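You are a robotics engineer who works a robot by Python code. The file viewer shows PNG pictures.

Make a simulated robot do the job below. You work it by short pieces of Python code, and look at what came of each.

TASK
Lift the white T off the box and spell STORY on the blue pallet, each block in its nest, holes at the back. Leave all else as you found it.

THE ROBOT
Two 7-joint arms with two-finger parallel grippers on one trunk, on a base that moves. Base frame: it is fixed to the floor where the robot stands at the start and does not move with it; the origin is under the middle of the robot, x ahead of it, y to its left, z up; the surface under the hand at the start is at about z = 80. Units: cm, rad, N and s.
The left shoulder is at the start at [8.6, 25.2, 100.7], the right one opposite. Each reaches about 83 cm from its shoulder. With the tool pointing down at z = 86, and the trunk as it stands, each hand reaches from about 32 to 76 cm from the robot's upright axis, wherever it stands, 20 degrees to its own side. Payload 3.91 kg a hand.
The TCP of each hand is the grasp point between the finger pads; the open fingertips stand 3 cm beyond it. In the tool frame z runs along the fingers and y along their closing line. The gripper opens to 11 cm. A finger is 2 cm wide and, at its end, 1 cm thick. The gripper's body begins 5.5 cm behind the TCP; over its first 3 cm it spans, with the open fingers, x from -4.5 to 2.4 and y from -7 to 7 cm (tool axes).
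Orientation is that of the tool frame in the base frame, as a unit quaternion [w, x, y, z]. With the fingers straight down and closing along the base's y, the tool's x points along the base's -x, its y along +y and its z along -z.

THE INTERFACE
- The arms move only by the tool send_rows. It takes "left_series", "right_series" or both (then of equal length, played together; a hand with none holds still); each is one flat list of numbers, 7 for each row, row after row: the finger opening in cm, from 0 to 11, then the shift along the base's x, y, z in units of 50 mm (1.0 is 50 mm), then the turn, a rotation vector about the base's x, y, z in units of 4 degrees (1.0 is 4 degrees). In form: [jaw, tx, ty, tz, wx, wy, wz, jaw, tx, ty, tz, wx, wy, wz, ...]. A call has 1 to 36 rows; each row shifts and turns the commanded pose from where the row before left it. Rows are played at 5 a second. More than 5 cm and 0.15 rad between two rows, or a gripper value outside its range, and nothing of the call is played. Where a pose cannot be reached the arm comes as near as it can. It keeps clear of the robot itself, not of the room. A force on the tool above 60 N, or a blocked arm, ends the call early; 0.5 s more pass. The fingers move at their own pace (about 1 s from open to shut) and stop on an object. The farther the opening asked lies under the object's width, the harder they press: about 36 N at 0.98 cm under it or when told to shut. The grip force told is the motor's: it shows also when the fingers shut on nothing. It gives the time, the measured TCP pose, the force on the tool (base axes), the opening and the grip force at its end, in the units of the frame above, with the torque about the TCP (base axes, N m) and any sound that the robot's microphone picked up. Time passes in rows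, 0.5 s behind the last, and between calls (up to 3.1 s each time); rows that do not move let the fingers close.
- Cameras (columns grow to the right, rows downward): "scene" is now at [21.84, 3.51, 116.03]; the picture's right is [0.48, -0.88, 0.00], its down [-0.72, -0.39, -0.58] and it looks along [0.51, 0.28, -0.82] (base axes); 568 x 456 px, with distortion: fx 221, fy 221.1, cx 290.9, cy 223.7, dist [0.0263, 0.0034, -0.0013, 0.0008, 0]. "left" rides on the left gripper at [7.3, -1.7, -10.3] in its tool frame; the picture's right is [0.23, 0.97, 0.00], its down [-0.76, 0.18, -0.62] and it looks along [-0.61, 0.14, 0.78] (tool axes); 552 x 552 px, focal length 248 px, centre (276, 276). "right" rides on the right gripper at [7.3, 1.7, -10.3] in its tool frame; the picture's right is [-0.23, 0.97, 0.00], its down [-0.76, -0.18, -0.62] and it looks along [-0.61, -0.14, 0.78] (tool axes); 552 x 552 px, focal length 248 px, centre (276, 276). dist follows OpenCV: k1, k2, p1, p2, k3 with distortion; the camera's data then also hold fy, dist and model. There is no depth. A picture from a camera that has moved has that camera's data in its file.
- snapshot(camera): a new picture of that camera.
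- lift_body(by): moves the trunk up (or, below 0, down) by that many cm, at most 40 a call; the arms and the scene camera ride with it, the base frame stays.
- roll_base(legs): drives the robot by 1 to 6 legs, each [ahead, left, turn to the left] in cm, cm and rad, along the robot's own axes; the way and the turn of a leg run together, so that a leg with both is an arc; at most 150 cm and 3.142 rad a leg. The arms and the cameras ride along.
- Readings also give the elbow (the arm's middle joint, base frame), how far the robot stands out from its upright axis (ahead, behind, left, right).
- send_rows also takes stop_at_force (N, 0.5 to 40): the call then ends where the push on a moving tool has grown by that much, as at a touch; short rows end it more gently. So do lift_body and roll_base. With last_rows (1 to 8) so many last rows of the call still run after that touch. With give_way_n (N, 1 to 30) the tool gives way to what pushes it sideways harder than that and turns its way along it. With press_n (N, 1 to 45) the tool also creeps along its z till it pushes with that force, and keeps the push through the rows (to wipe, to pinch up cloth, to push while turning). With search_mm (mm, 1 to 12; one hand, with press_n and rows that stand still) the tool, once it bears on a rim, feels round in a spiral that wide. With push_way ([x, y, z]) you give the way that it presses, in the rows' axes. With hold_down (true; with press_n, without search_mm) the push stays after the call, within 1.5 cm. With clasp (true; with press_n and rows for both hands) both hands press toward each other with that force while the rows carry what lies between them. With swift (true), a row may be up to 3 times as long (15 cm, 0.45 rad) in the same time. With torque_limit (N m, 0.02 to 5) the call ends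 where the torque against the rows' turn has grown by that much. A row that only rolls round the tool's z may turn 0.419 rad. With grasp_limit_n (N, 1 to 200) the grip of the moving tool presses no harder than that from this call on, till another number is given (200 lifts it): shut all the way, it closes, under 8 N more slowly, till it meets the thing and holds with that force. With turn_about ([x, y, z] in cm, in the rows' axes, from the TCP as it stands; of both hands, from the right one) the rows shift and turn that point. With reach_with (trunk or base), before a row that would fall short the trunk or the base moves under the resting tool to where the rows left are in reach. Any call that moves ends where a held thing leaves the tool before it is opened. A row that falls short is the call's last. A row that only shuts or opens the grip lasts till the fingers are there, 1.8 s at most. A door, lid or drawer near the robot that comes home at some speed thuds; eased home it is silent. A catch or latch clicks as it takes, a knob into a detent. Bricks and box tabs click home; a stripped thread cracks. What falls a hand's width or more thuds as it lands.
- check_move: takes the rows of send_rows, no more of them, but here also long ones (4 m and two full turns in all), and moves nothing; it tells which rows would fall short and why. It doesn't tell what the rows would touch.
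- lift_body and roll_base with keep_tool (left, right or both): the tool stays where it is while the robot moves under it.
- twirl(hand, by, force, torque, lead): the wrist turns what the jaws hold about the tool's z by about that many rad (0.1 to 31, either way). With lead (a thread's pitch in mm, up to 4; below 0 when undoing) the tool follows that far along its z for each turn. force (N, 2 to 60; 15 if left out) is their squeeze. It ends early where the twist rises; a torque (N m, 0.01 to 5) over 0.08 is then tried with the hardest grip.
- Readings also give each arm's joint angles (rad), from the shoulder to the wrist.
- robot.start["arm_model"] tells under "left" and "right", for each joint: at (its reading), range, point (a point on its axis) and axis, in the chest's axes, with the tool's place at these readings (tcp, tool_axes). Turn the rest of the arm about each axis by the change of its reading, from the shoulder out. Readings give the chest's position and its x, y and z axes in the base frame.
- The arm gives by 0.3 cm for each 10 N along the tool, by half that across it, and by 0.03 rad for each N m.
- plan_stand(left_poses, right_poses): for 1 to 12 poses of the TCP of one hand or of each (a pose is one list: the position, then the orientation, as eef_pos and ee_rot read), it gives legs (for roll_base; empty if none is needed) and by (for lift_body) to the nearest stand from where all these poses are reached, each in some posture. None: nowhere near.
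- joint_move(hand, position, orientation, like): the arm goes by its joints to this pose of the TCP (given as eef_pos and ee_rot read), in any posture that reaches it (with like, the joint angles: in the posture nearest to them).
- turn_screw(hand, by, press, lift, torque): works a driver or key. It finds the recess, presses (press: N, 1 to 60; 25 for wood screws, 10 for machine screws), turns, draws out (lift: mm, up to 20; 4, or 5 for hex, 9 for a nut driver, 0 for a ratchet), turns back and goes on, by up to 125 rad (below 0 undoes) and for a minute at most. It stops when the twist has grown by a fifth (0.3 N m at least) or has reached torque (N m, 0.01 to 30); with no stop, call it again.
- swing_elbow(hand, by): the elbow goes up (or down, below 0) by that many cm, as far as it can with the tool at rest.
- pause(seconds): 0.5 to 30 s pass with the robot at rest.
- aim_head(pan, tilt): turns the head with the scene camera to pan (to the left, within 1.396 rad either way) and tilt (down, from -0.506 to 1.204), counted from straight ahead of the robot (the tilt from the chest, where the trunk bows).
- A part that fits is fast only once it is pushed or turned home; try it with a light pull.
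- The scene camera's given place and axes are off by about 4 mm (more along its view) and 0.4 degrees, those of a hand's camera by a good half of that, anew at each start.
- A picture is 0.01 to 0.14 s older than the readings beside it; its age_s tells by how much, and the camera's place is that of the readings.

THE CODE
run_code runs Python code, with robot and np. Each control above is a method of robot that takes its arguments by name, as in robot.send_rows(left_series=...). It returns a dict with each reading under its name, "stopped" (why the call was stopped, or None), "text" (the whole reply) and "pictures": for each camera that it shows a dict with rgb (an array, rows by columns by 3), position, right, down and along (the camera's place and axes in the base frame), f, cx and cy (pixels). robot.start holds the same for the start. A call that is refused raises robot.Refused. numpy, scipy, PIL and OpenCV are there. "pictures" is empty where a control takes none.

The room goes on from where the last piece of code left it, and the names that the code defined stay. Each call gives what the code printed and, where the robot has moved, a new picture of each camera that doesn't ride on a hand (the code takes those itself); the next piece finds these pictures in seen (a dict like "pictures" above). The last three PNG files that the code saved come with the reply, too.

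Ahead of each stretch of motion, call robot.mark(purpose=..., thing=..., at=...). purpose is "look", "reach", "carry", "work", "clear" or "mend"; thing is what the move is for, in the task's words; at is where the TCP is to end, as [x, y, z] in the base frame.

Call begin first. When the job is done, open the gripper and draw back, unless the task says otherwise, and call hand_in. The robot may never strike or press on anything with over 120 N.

Request:
begin()

```text
The code runs in /workdir/runs/start0.
time: 0.0
left_eef_pos: [42.15, 42.71, 102.0]
left_ee_rot: [0.0, -0.001, 1.0, 0.0]
left_wrist_force: [0.3, 0.1, 0.1]
left_moment: [-0.06, -0.01, -0.01]
left_opening: 10.99
left_finger_force: 0.1
left_joint angles: [0.4, 2.007, 0.543, 1.864, 2.07, -1.714, 0.496]
left_elbow: [14.54, 54.76, 115.35]
right_eef_pos: [51.12, -2.92, 100.11]
right_ee_rot: [0.0, 0.0, 1.0, 0.001]
right_wrist_force: [0.1, 0.4, -0.1]
right_moment: [-0.02, 0.03, -0.02]
right_opening: 11.01
right_finger_force: 0.0
right_joint angles: [2.306, 0.199, -1.162, 1.48, -1.487, 2.011, -1.819]
right_elbow: [41.56, -28.98, 105.9]
trunk travel left (down, up): [-26.7, 24.8]
robot x, y, heading: [0.06, -0.2, -0.002]
stands out: [55.6, 32.0, 62.5, 36.4]
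chest position: [7.06, -0.01, 101.94]
chest axes: [[0.8157, 0.0, -0.5785], [0.0, 1.0, 0.0], [0.5785, 0.0, 0.8157]]
head pan, tilt: [0.501, 0.953]
at 0 s; pictures: scene
```

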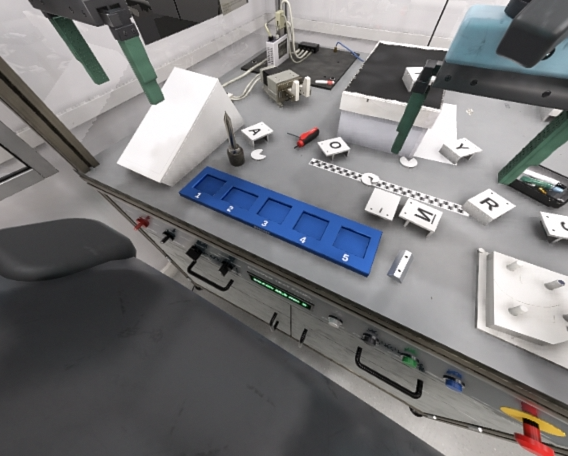

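```python
from PIL import Image
import cv2, json
print(robot.start.keys())
print(robot.start['arm_model'])
def save(p,name,scale=1,crop=None):
    im=Image.fromarray(p['rgb'])
    if crop: im=im.crop(crop)
    if scale!=1: im=im.resize((int(im.width*scale),int(im.height*scale)),Image.LANCZOS)
    im.save(name)
P={}
for c in ['scene','left','right']:
    r=robot.snapshot(camera=c)
    P[c]=r['pictures'][c]
    print({k:v for k,v in P[c].items() if k!='rgb'})
    save(P[c],c+'.png',2)
```

```text
dict_keys(['stopped', 'text', 'time', 'left_eef_pos', 'left_ee_rot', 'left_wrist_force', 'left_moment', 'left_opening', 'left_finger_force', 'left_joint angles', 'left_elbow', 'right_eef_pos', 'right_ee_rot', 'right_wrist_force', 'right_moment', 'right_opening', 'right_finger_force', 'right_joint angles', 'right_elbow', 'trunk travel left (down, up)', 'robot x, y, heading', 'stands out', 'chest position', 'chest axes', 'head pan, tilt', 'pictures', 'arm_model'])
{'left': {'at': [0.39951, 2.00748, 0.54332, 1.86331, 2.06996, -1.71322, 0.49637], 'range': [[-1.15192, 2.96706], [-0.40143, 2.56563], [-2.56563, 2.56563], [0.03491, 2.51327], [-2.86234, 2.86234], [-2.00713, 2.00713], [-3.00197, 3.00197]], 'point': [[2.0, 18.2, 0.0], [2.0, 25.2, 0.0], [0.36, 34.25, 3.89], [-1.65, 54.7, 15.26], [4.57, 52.49, 23.13], [17.69, 42.66, 36.08], [20.87, 42.66, 31.59]], 'axis': [[0.0, -1.0, 0.0], [0.9213, 0.0, 0.389], [0.1645, -0.9062, -0.3896], [0.778, 0.362, -0.5135], [-0.6281, 0.4706, -0.6197], [-0.3876, -0.8798, -0.2752], [-0.5788, -0.0001, 0.8155]], 'slides': [False, False, False, False, False, False, False], 'tcp': [28.69, 42.66, 20.58], 'tool_axes': [[-0.8155, -0.001, -0.5788], [-0.0008, 1.0, -0.0005], [0.5788, 0.0001, -0.8155]]}, 'right': {'at': [2.30575, 0.19914, -1.16152, 1.47986, -1.48632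, 2.00992, -1.81828], 'range': [[-1.15192, 2.96706], [-0.40143, 2.56563], [-2.56563, 2.56563], [0.03491, 2.51327], [-2.86234, 2.86234], [-2.00713, 2.00713], [-3.00197, 3.00197]], 'point': [[2.0, -18.2, 0.0], [2.0, -25.2, 0.0], [9.26, -27.18, 6.56], [25.81, -29.09, 23.12], [27.37, -21.3, 29.64], [26.0, -2.96, 39.56], [29.19, -2.96, 35.08]], 'axis': [[0.0, -1.0, 0.0], [0.6705, 0.0, -0.7419], [0.7272, -0.1979, 0.6572], [-0.6735, -0.3901, 0.6279], [-0.0656, 0.8776, 0.4749], [-0.7904, 0.2448, -0.5615], [0.5791, -0.0001, -0.8152]], 'slides': [False, False, False, False, False, False, False], 'tcp': [37.0, -2.96, 24.07], 'tool_axes': [[-0.8152, -0.0002, -0.5791], [-0.0001, 1.0, -0.0002], [0.5791, -0.0001, -0.8152]]}}
{'position': array([ 21.84,   3.51, 116.03]), 'right': array([ 0.4805, -0.877 ,  0.    ]), 'down': array([-0.7152, -0.3918, -0.5787]), 'along': array([ 0.5076,  0.2781, -0.8155]), 'f': 221.0, 'cx': 290.9, 'cy': 223.7, 'fy': 221.1, 'dist': array([ 0.0263,  0.0034, -0.0013,  0.0008,  0.    ]), 'model': 'radial', 'age_s': 0.028}
{'position': array([ 34.99,  41.07, 112.38]), 'right': array([-0.2285,  0.9735,  0.0016]), 'down': array([0.7618, 0.1778, 0.623 ]), 'along': array([ 0.6061,  0.1436, -0.7823]), 'f': 247.8, 'cx': 276.0, 'cy': 276.0, 'age_s': 0.036}
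{'position': array([ 43.77,  -1.24, 110.54]), 'right': array([2.281e-01, 9.737e-01, 2.000e-04]), 'down': array([ 0.7608, -0.1783,  0.6241]), 'along': array([ 0.6076, -0.1423, -0.7814]), 'f': 247.8, 'cx': 276.0, 'cy': 276.0, 'age_s': 0.025}
at 0 s; pictures: scene.png, left.png, right.png
```

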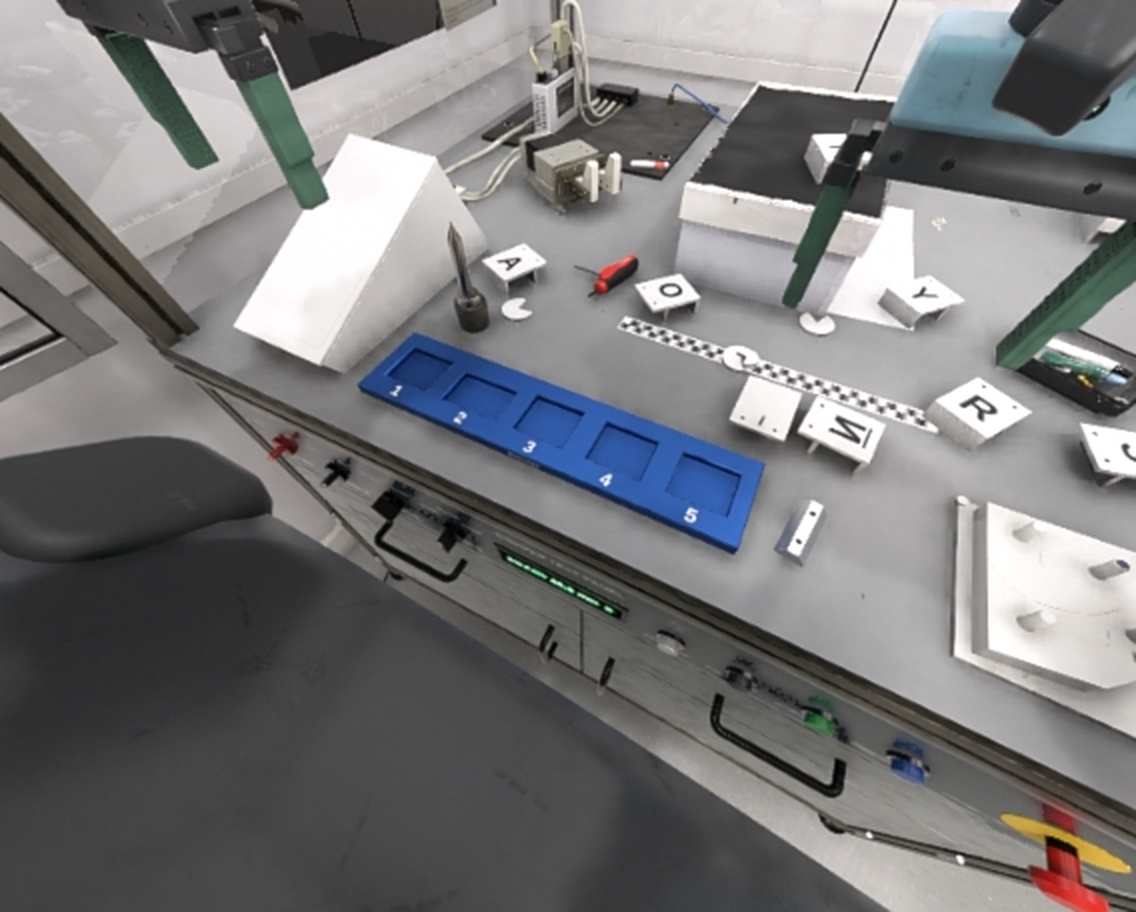

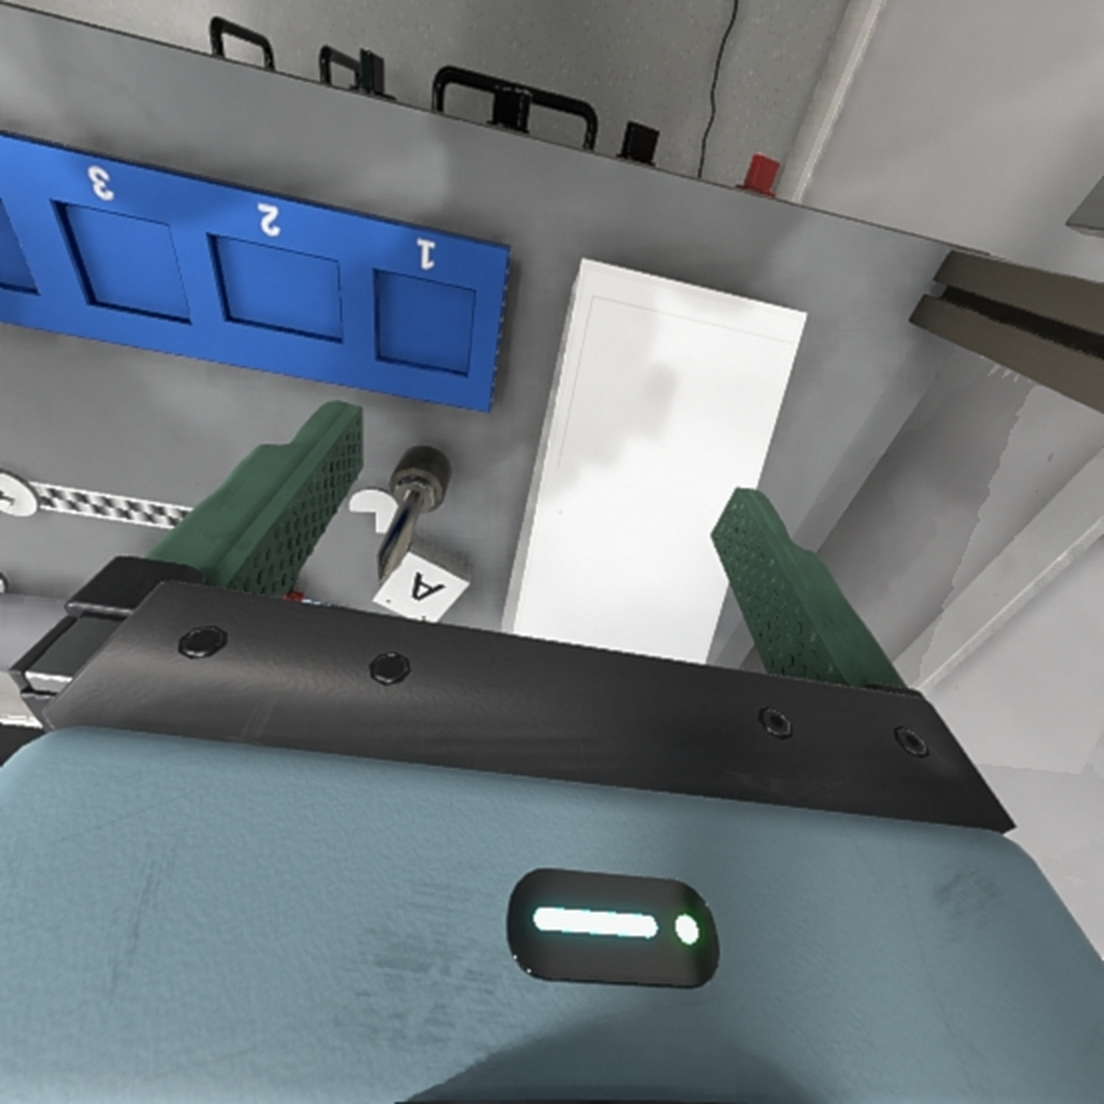

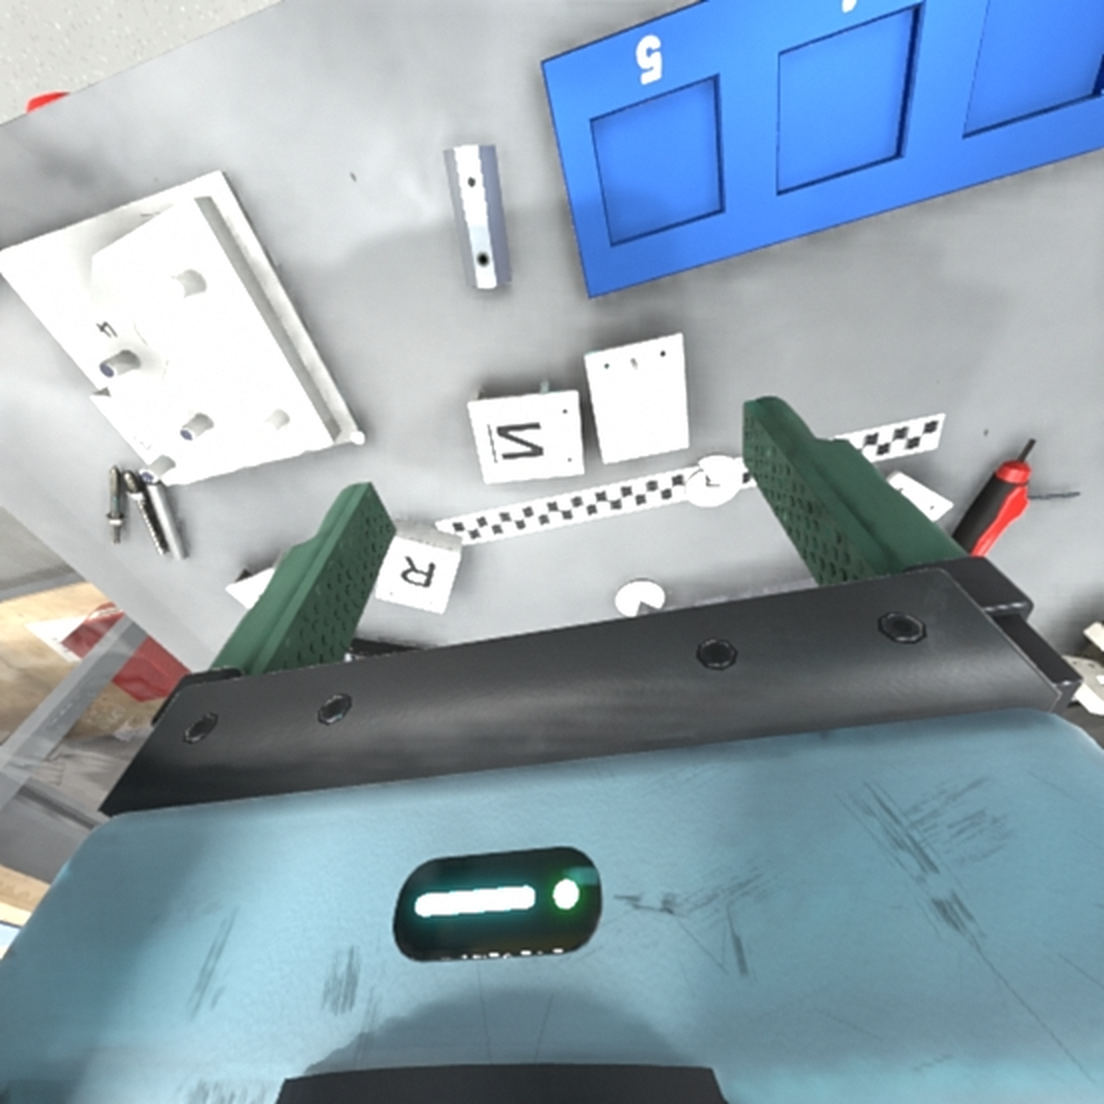

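```python
save(P['scene'],'a.png',5,(340,110,568,260))
save(P['scene'],'b.png',5,(220,30,450,190))
im=Image.fromarray(P['right']['rgb']).rotate(180).crop((552-380,552-340,552-100,552-140)); im.resize((im.width*4,im.height*4),Image.LANCZOS).save('c.png')
```

```text
at 0 s; pictures: a.png, b.png, c.png
```

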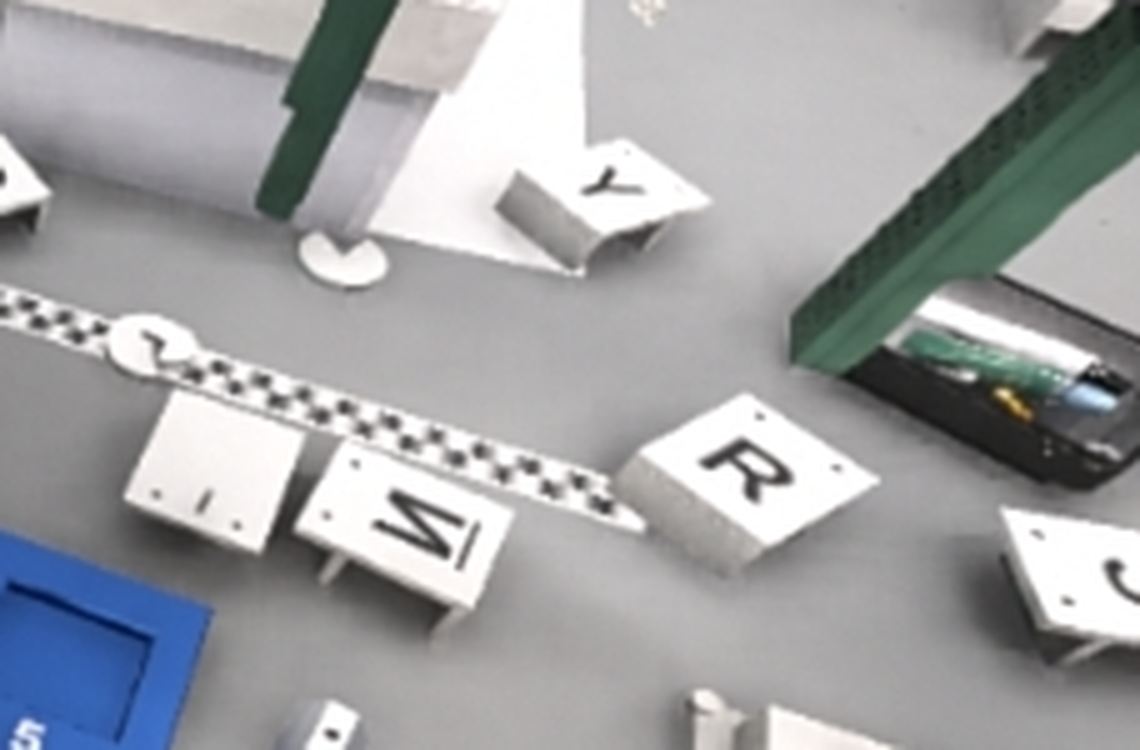

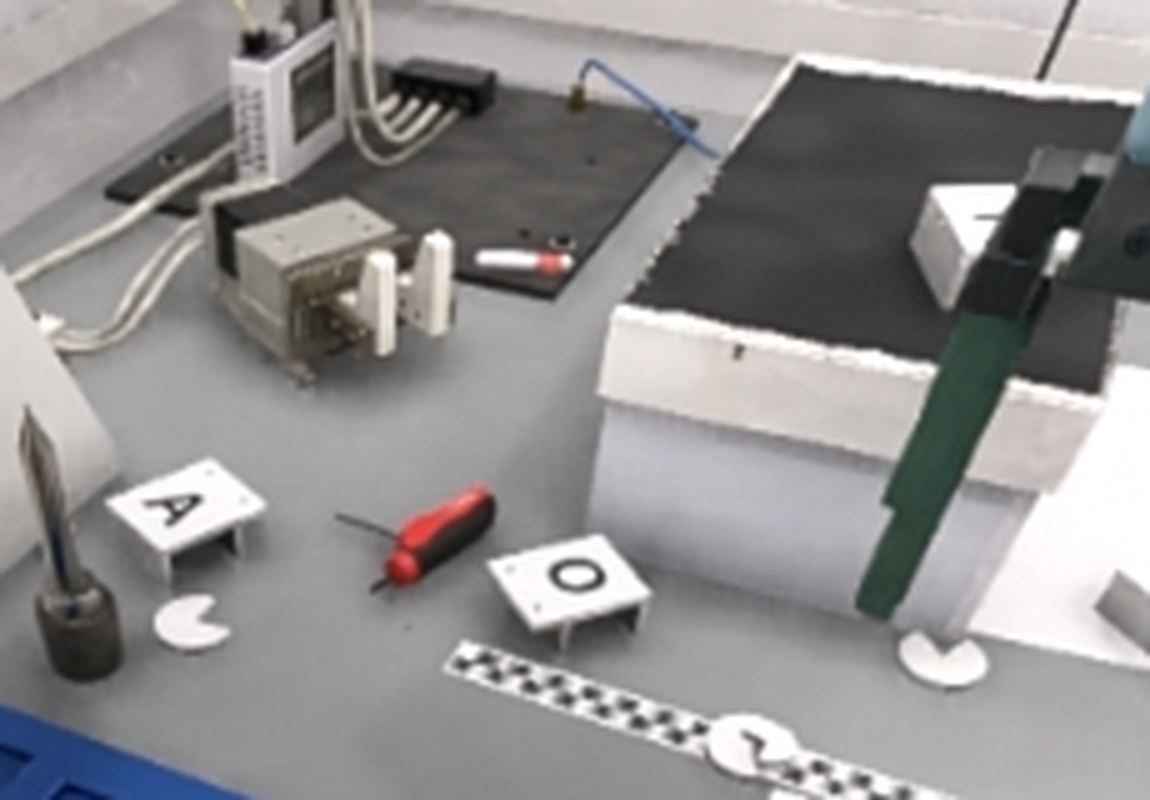

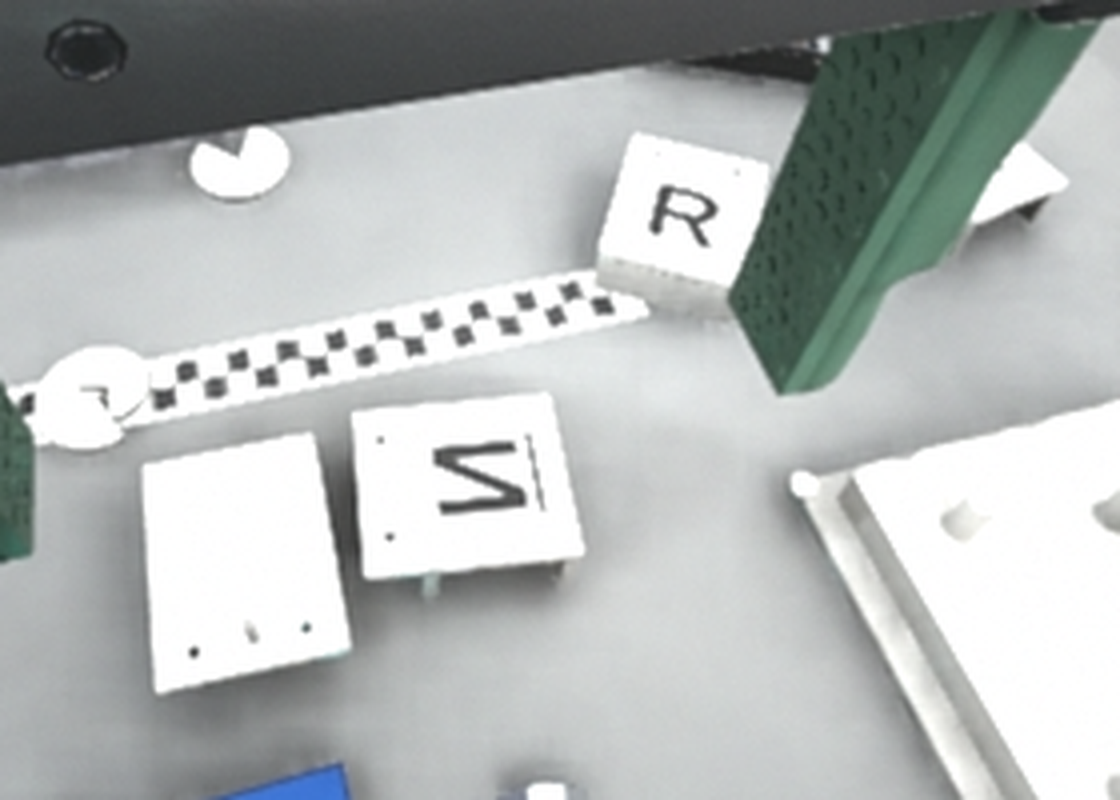

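```python
robot.mark(purpose="look",thing="letter blocks",at=[51.12,-2.92,100.11])
r=robot.aim_head(pan=-0.15,tilt=0.8)
print(r['text'])
P['s2']=robot.snapshot(camera='scene')['pictures']['scene']
print({k:v for k,v in P['s2'].items() if k!='rgb'})
save(P['s2'],'a.png',2.5)
```

```text
time: 1.4
left_eef_pos: [42.15, 42.71, 102.0]
left_ee_rot: [0.0, -0.001, 1.0, 0.0]
left_wrist_force: [-0.3, -0.7, 0.2]
left_moment: [-0.03, -0.03, -0.01]
left_opening: 10.99
left_finger_force: 0.0
left_joint angles: [0.4, 2.007, 0.543, 1.864, 2.07, -1.714, 0.496]
left_elbow: [14.54, 54.76, 115.35]
right_eef_pos: [51.12, -2.92, 100.11]
right_ee_rot: [0.0, 0.0, 1.0, 0.001]
right_wrist_force: [0.0, 0.3, -0.2]
right_moment: [-0.02, 0.01, 0.03]
right_opening: 11.01
right_finger_force: 0.0
right_joint angles: [2.306, 0.199, -1.162, 1.48, -1.487, 2.011, -1.819]
right_elbow: [41.56, -28.98, 105.9]
trunk travel left (down, up): [-26.7, 24.8]
robot x, y, heading: [0.06, -0.2, -0.002]
stands out: [55.6, 32.0, 62.5, 36.4]
chest position: [7.06, -0.01, 101.94]
chest axes: [[0.8157, 0.0, -0.5785], [0.0, 1.0, 0.0], [0.5785, 0.0, 0.8157]]
head pan, tilt: [-0.15, 0.801]
{'position': array([ 23.48,  -1.22, 117.22]), 'right': array([-0.1493, -0.9888,  0.    ]), 'down': array([-0.71  ,  0.1072, -0.696 ]), 'along': array([ 0.6882, -0.1039, -0.718 ]), 'f': 221.0, 'cx': 290.9, 'cy': 223.7, 'fy': 221.1, 'dist': array([ 0.0263,  0.0034, -0.0013,  0.0008,  0.    ]), 'model': 'radial', 'age_s': 0.021}
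at 1 s; pictures: scene, a.png
```

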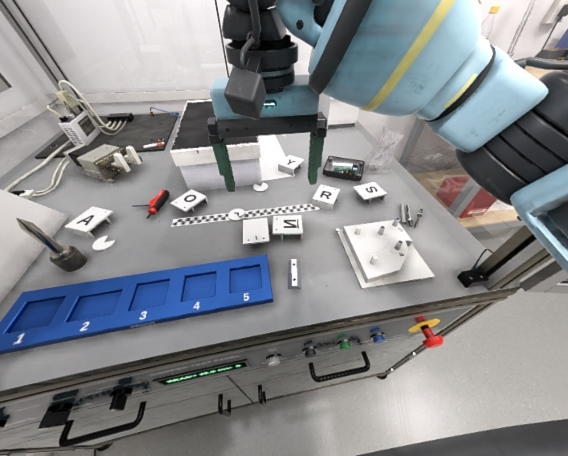

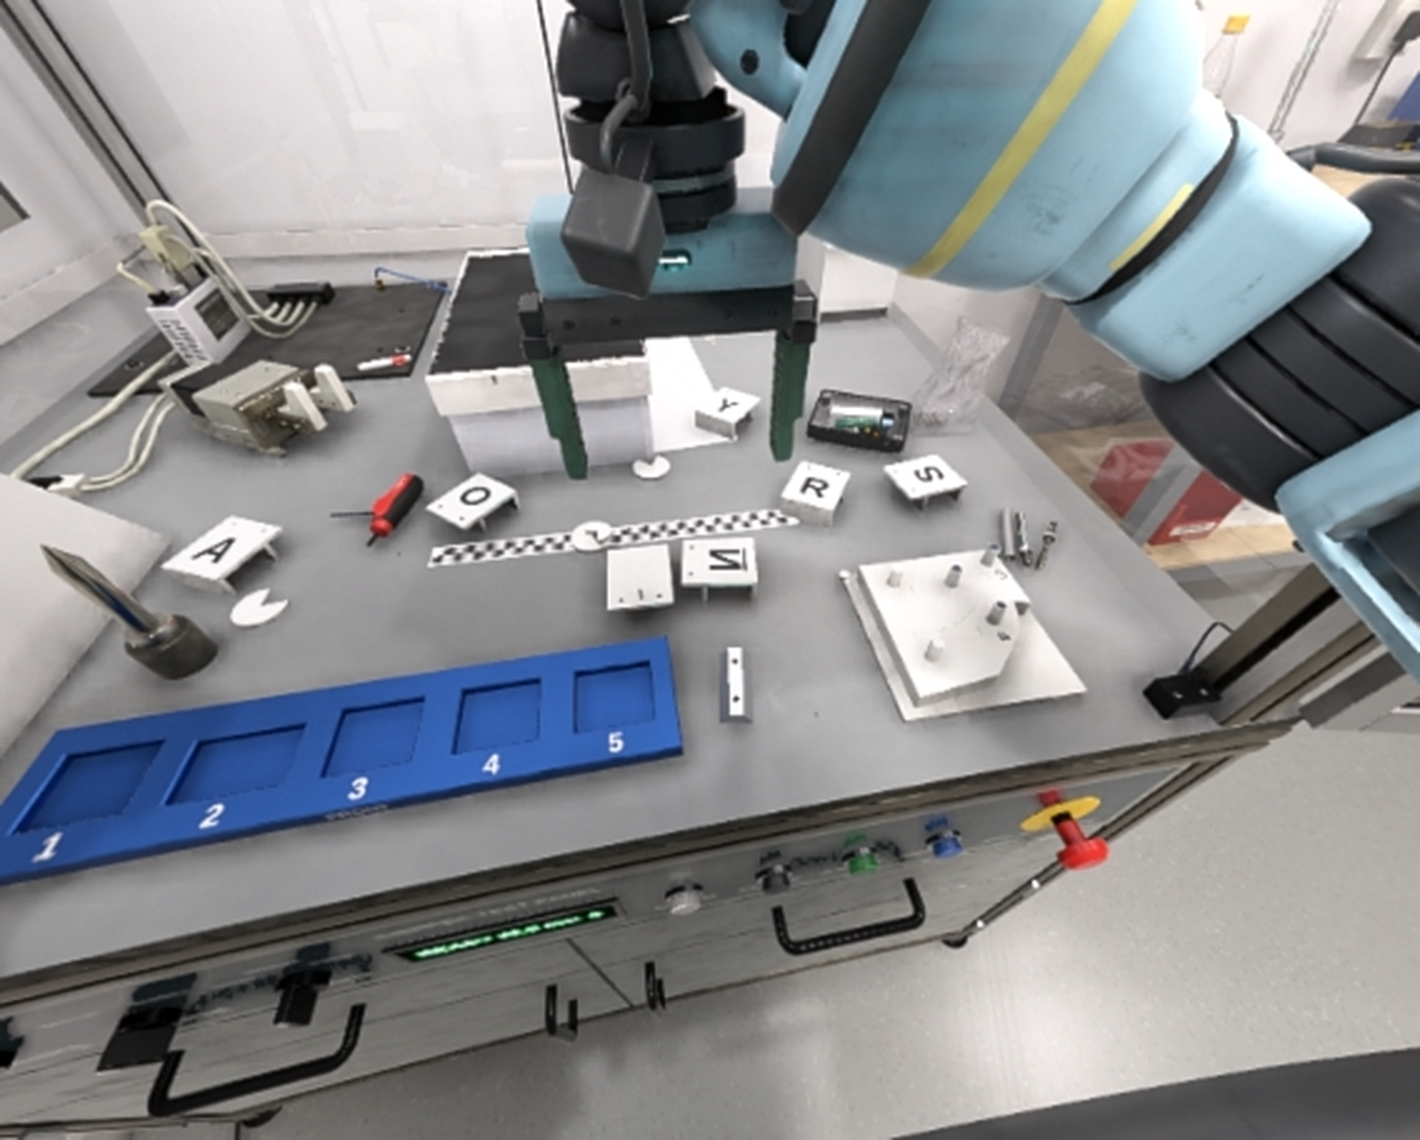

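```python
from scipy.spatial.transform import Rotation as Rot
from scipy.optimize import least_squares
from PIL import ImageDraw
def KD(p):
    K=np.array([[p['f'],0,p['cx']],[0,p.get('fy',p['f']),p['cy']],[0,0,1.]])
    return K,np.array(p.get('dist',np.zeros(5)),float)
def Rm(p): return np.array([p['right'],p['down'],p['along']],float)
def ray(p,uv):
    K,D=KD(p)
    n=cv2.undistortPoints(np.array(uv,float).reshape(-1,1,2),K,D).reshape(-1,2)
    d=np.c_[n,np.ones(len(n))]@Rm(p)
    return d/np.linalg.norm(d,axis=1)[:,None]
def onz(p,uv,z):
    d=ray(p,uv);o=np.array(p['position'])
    return o+d*((z-o[2])/d[:,2])[:,None]
def proj(p,X):
    K,D=KD(p)
    c=(np.array(X,float).reshape(-1,3)-p['position'])@Rm(p).T
    x=c[:,0]/c[:,2];y=c[:,1]/c[:,2];r2=x*x+y*y
    k=1+D[0]*r2+D[1]*r2*r2+D[4]*r2**3
    xd=x*k+2*D[2]*x*y+D[3]*(r2+2*x*x); yd=y*k+D[2]*(r2+2*y*y)+2*D[3]*x*y
    uv=np.c_[K[0,0]*xd+K[0,2],K[1,1]*yd+K[1,2]]
    uv[c[:,2]<=0]=-1e4
    return uv
def tri(obs):
    A=np.zeros((3,3));b=np.zeros(3)
    for p,uv in obs:
        d=ray(p,uv)[0];M=np.eye(3)-np.outer(d,d);A+=M;b+=M@p['position']
    X=np.linalg.solve(A,b)
    return X,[np.round(proj(p,X)[0]-uv,1) for p,uv in obs]
def ortho(p,x0,x1,y0,y1,z,s=20,grid=5):
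    # up = +x, left=+y
    xs=x1-(np.arange(int((x1-x0)*s))+.5)/s; ys=y1-(np.arange(int((y1-y0)*s))+.5)/s
    X,Y=np.meshgrid(xs,ys,indexing='ij')
    uv=proj(p,np.c_[X.ravel(),Y.ravel(),np.full(X.size,z)]).astype(np.float32)
    im=cv2.remap(p['rgb'],uv[:,0].reshape(X.shape),uv[:,1].reshape(X.shape),cv2.INTER_CUBIC)
    im=Image.fromarray(im);d=ImageDraw.Draw(im,'RGBA')
    if grid:
        for x in np.arange(np.ceil(x0/grid)*grid,x1,grid):
            d.line([(0,(x1-x)*s),(im.width,(x1-x)*s)],fill=(255,0,0,70));d.text((2,(x1-x)*s),'%g'%x,fill=(255,0,0))
        for y in np.arange(np.ceil(y0/grid)*grid,y1,grid):
            d.line([((y1-y)*s,0),((y1-y)*s,im.height)],fill=(255,0,0,70));d.text(((y1-y)*s+2,2),'%g'%y,fill=(255,0,0))
    return im
def zoom(p,box,s,step=10):
    # pixel-centre coordinates: tick at integer u is the centre of that pixel
    im=Image.fromarray(p['rgb']).crop(box);im=im.resize((im.width*s,im.height*s),Image.BICUBIC)
    d=ImageDraw.Draw(im,'RGBA')
    if step:
        for u in range(int(np.ceil(box[0]/step)*step),box[2],step):
            x=(u-box[0]+.5)*s;d.line([(x,0),(x,im.height)],fill=(255,0,0,50));d.text((x+2,2),str(u),fill=(255,0,0))
        for v in range(int(np.ceil(box[1]/step)*step),box[3],step):
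            y=(v-box[1]+.5)*s;d.line([(0,y),(im.width,y)],fill=(255,0,0,50));d.text((2,y),str(v),fill=(255,0,0))
    return im
np.set_printoptions(precision=2,suppress=True)
ortho(P['s2'],25,95,-40,50,80,14).save('a.png')
ortho(P['scene'],25,95,-40,50,80,14).save('b.png')
a=ortho(P['right'],25,75,-40,15,80,14);b=ortho(P['left'],25,75,15,55,80,14)
c=Image.new('RGB',(a.width+b.width,a.height));c.paste(b,(0,0));c.paste(a,(b.width,0));c.save('c.png')
```

```text
at 1 s; pictures: a.png, b.png, c.png
```

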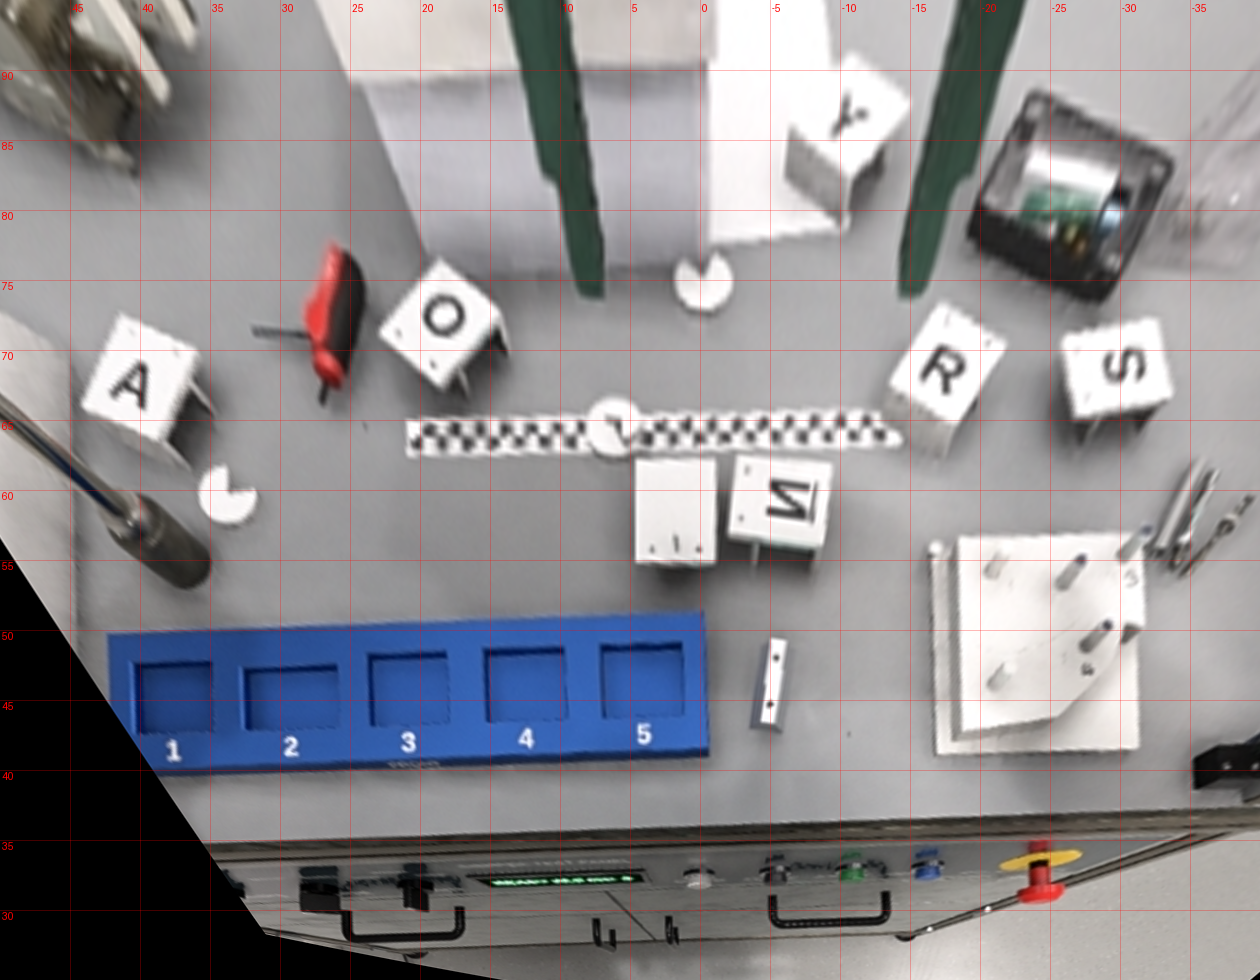

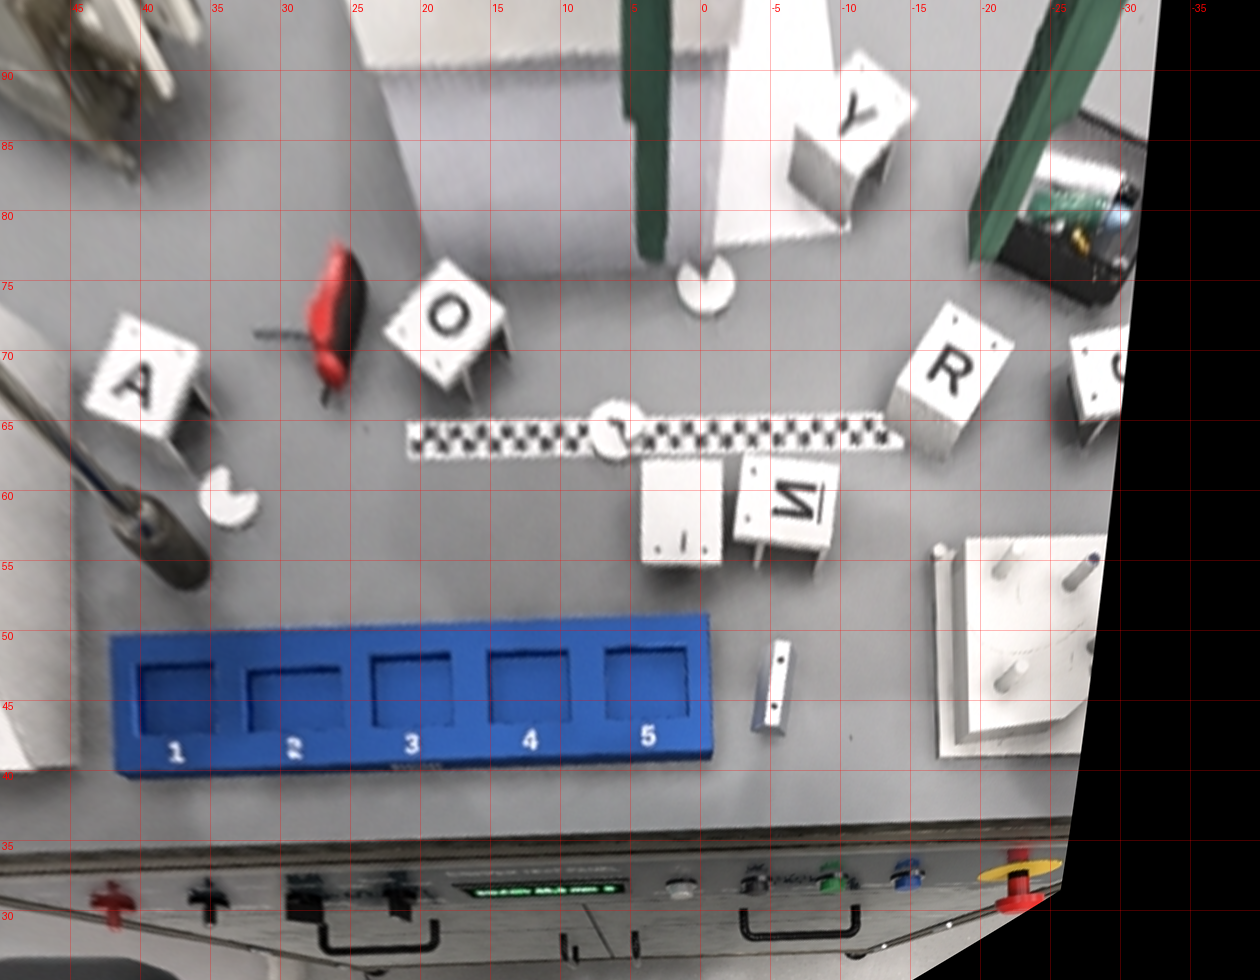

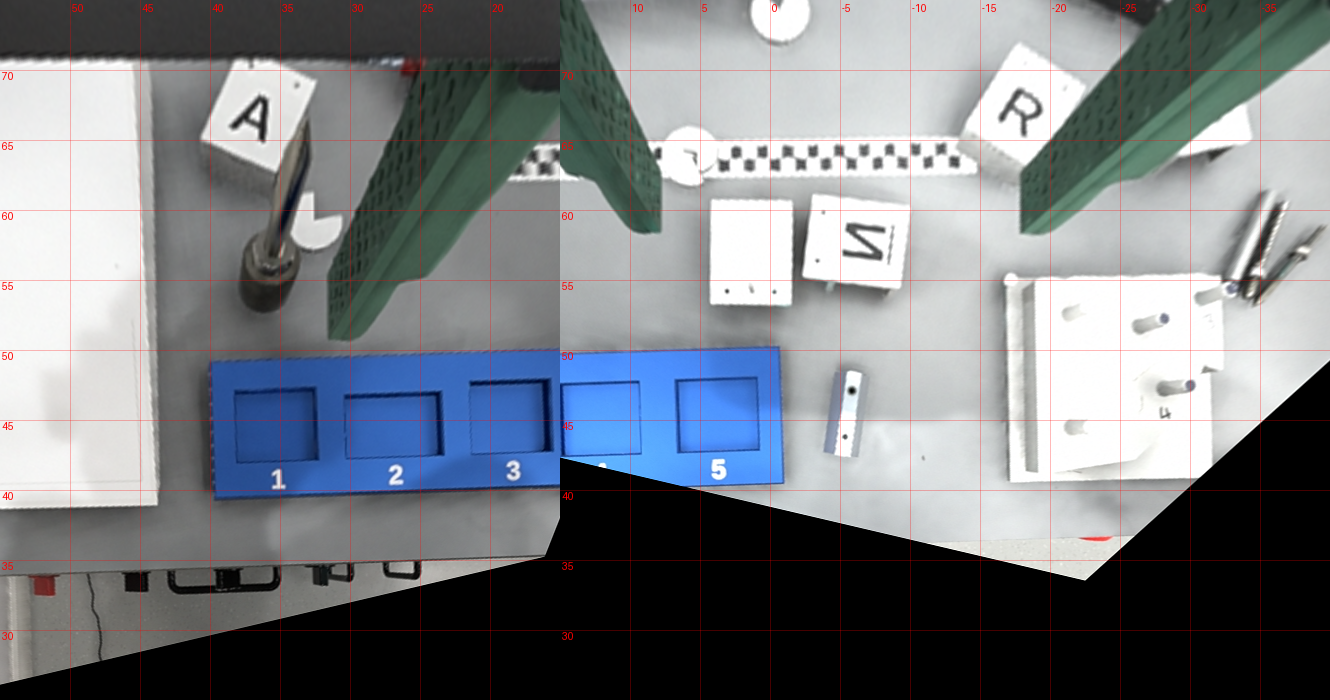

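```python
zoom(P['left'],(0,55,270,215),5).save('a.png')
zoom(P['right'],(262,0,552,160),5).save('b.png')
zoom(P['scene'],(170,160,390,285),6).save('c.png')
print(onz(P['s2'],[(480,280),(490,290),(470,270)],80))
print(onz(P['scene'],[(85,172),(99,164),(80,172)],80))
print(onz(P['left'],[(455,160),(475,126)],80))
```

```text
[[ 39.58 -38.93  80.  ]
 [ 37.56 -39.17  80.  ]
 [ 41.77 -38.67  80.  ]]
[[34.1  64.86 80.  ]
 [37.45 64.72 80.  ]
 [33.56 65.81 80.  ]]
[[37.54 64.12 80.  ]
 [33.91 63.93 80.  ]]
at 1 s; pictures: a.png, b.png, c.png
```

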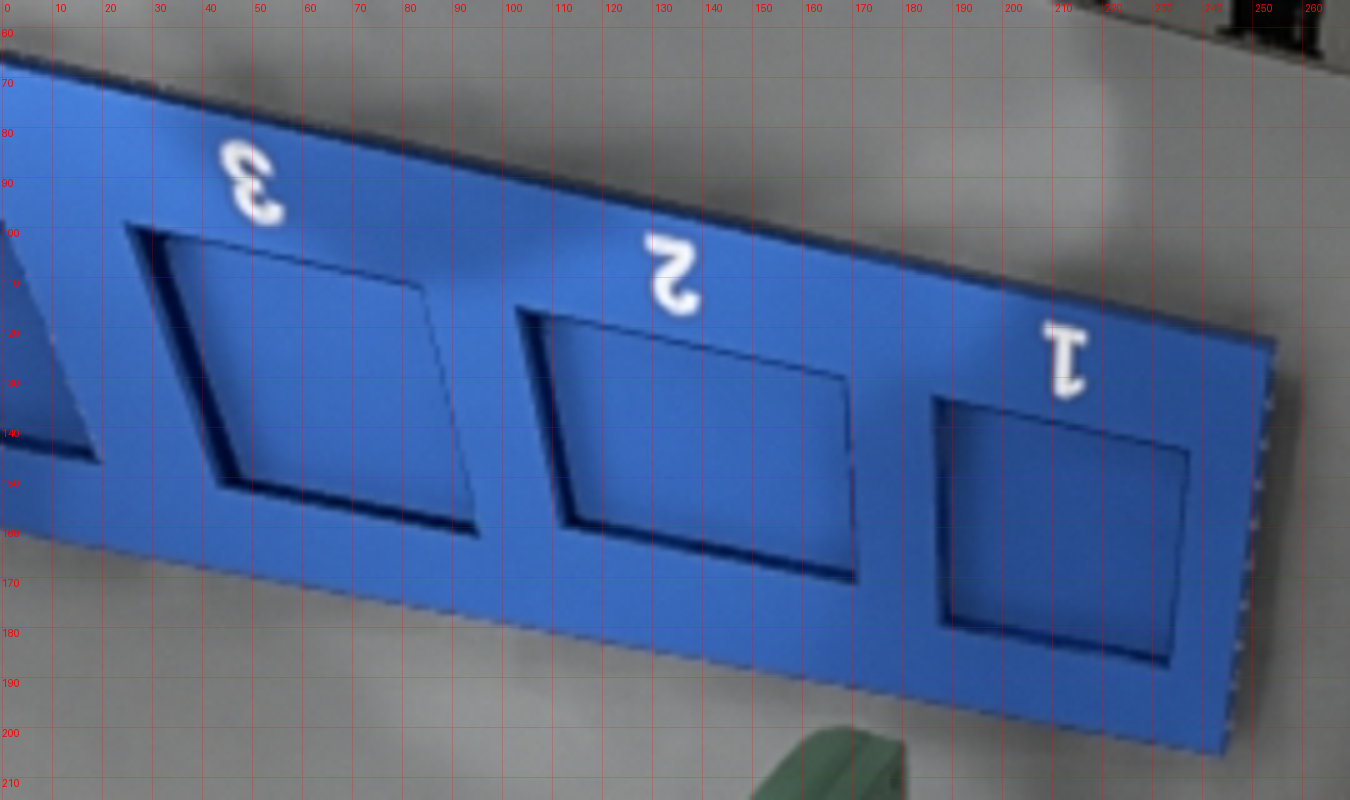

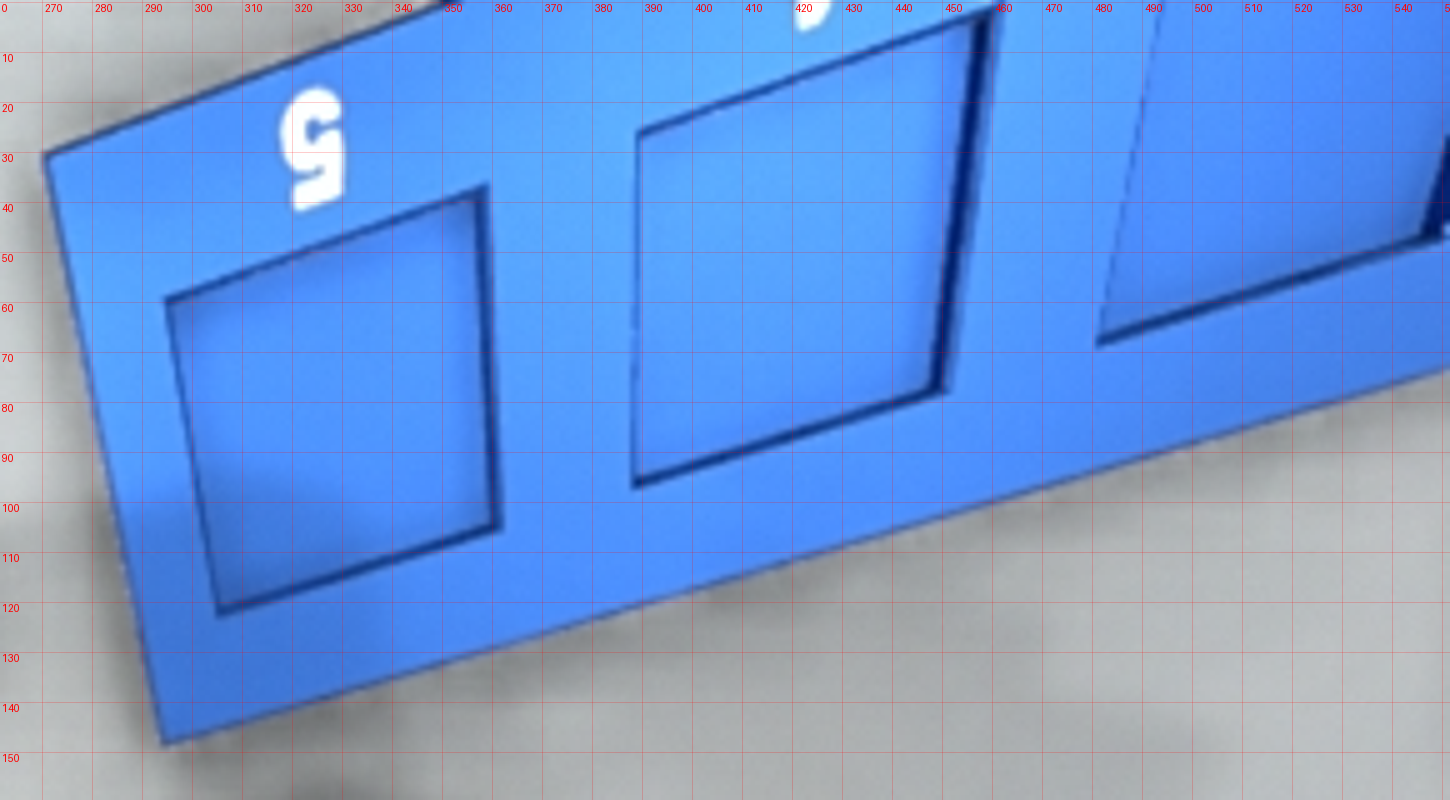

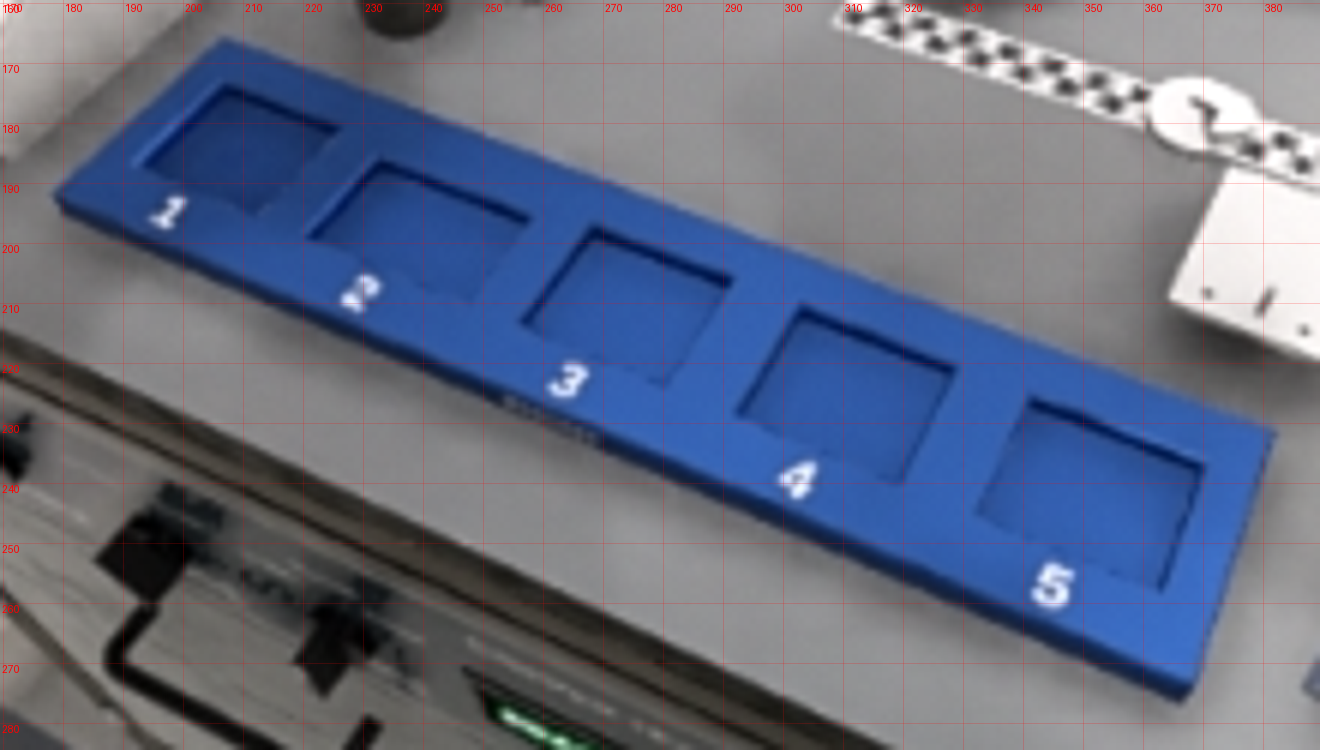

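```python
zoom(P['s2'],(232,145,402,255),8).save('a.png')
zoom(P['scene'],(355,128,568,245),7).save('b.png')
zoom(P['right'],(170,155,380,320),6).save('c.png')
```

```text
at 1 s; pictures: a.png, b.png, c.png
```

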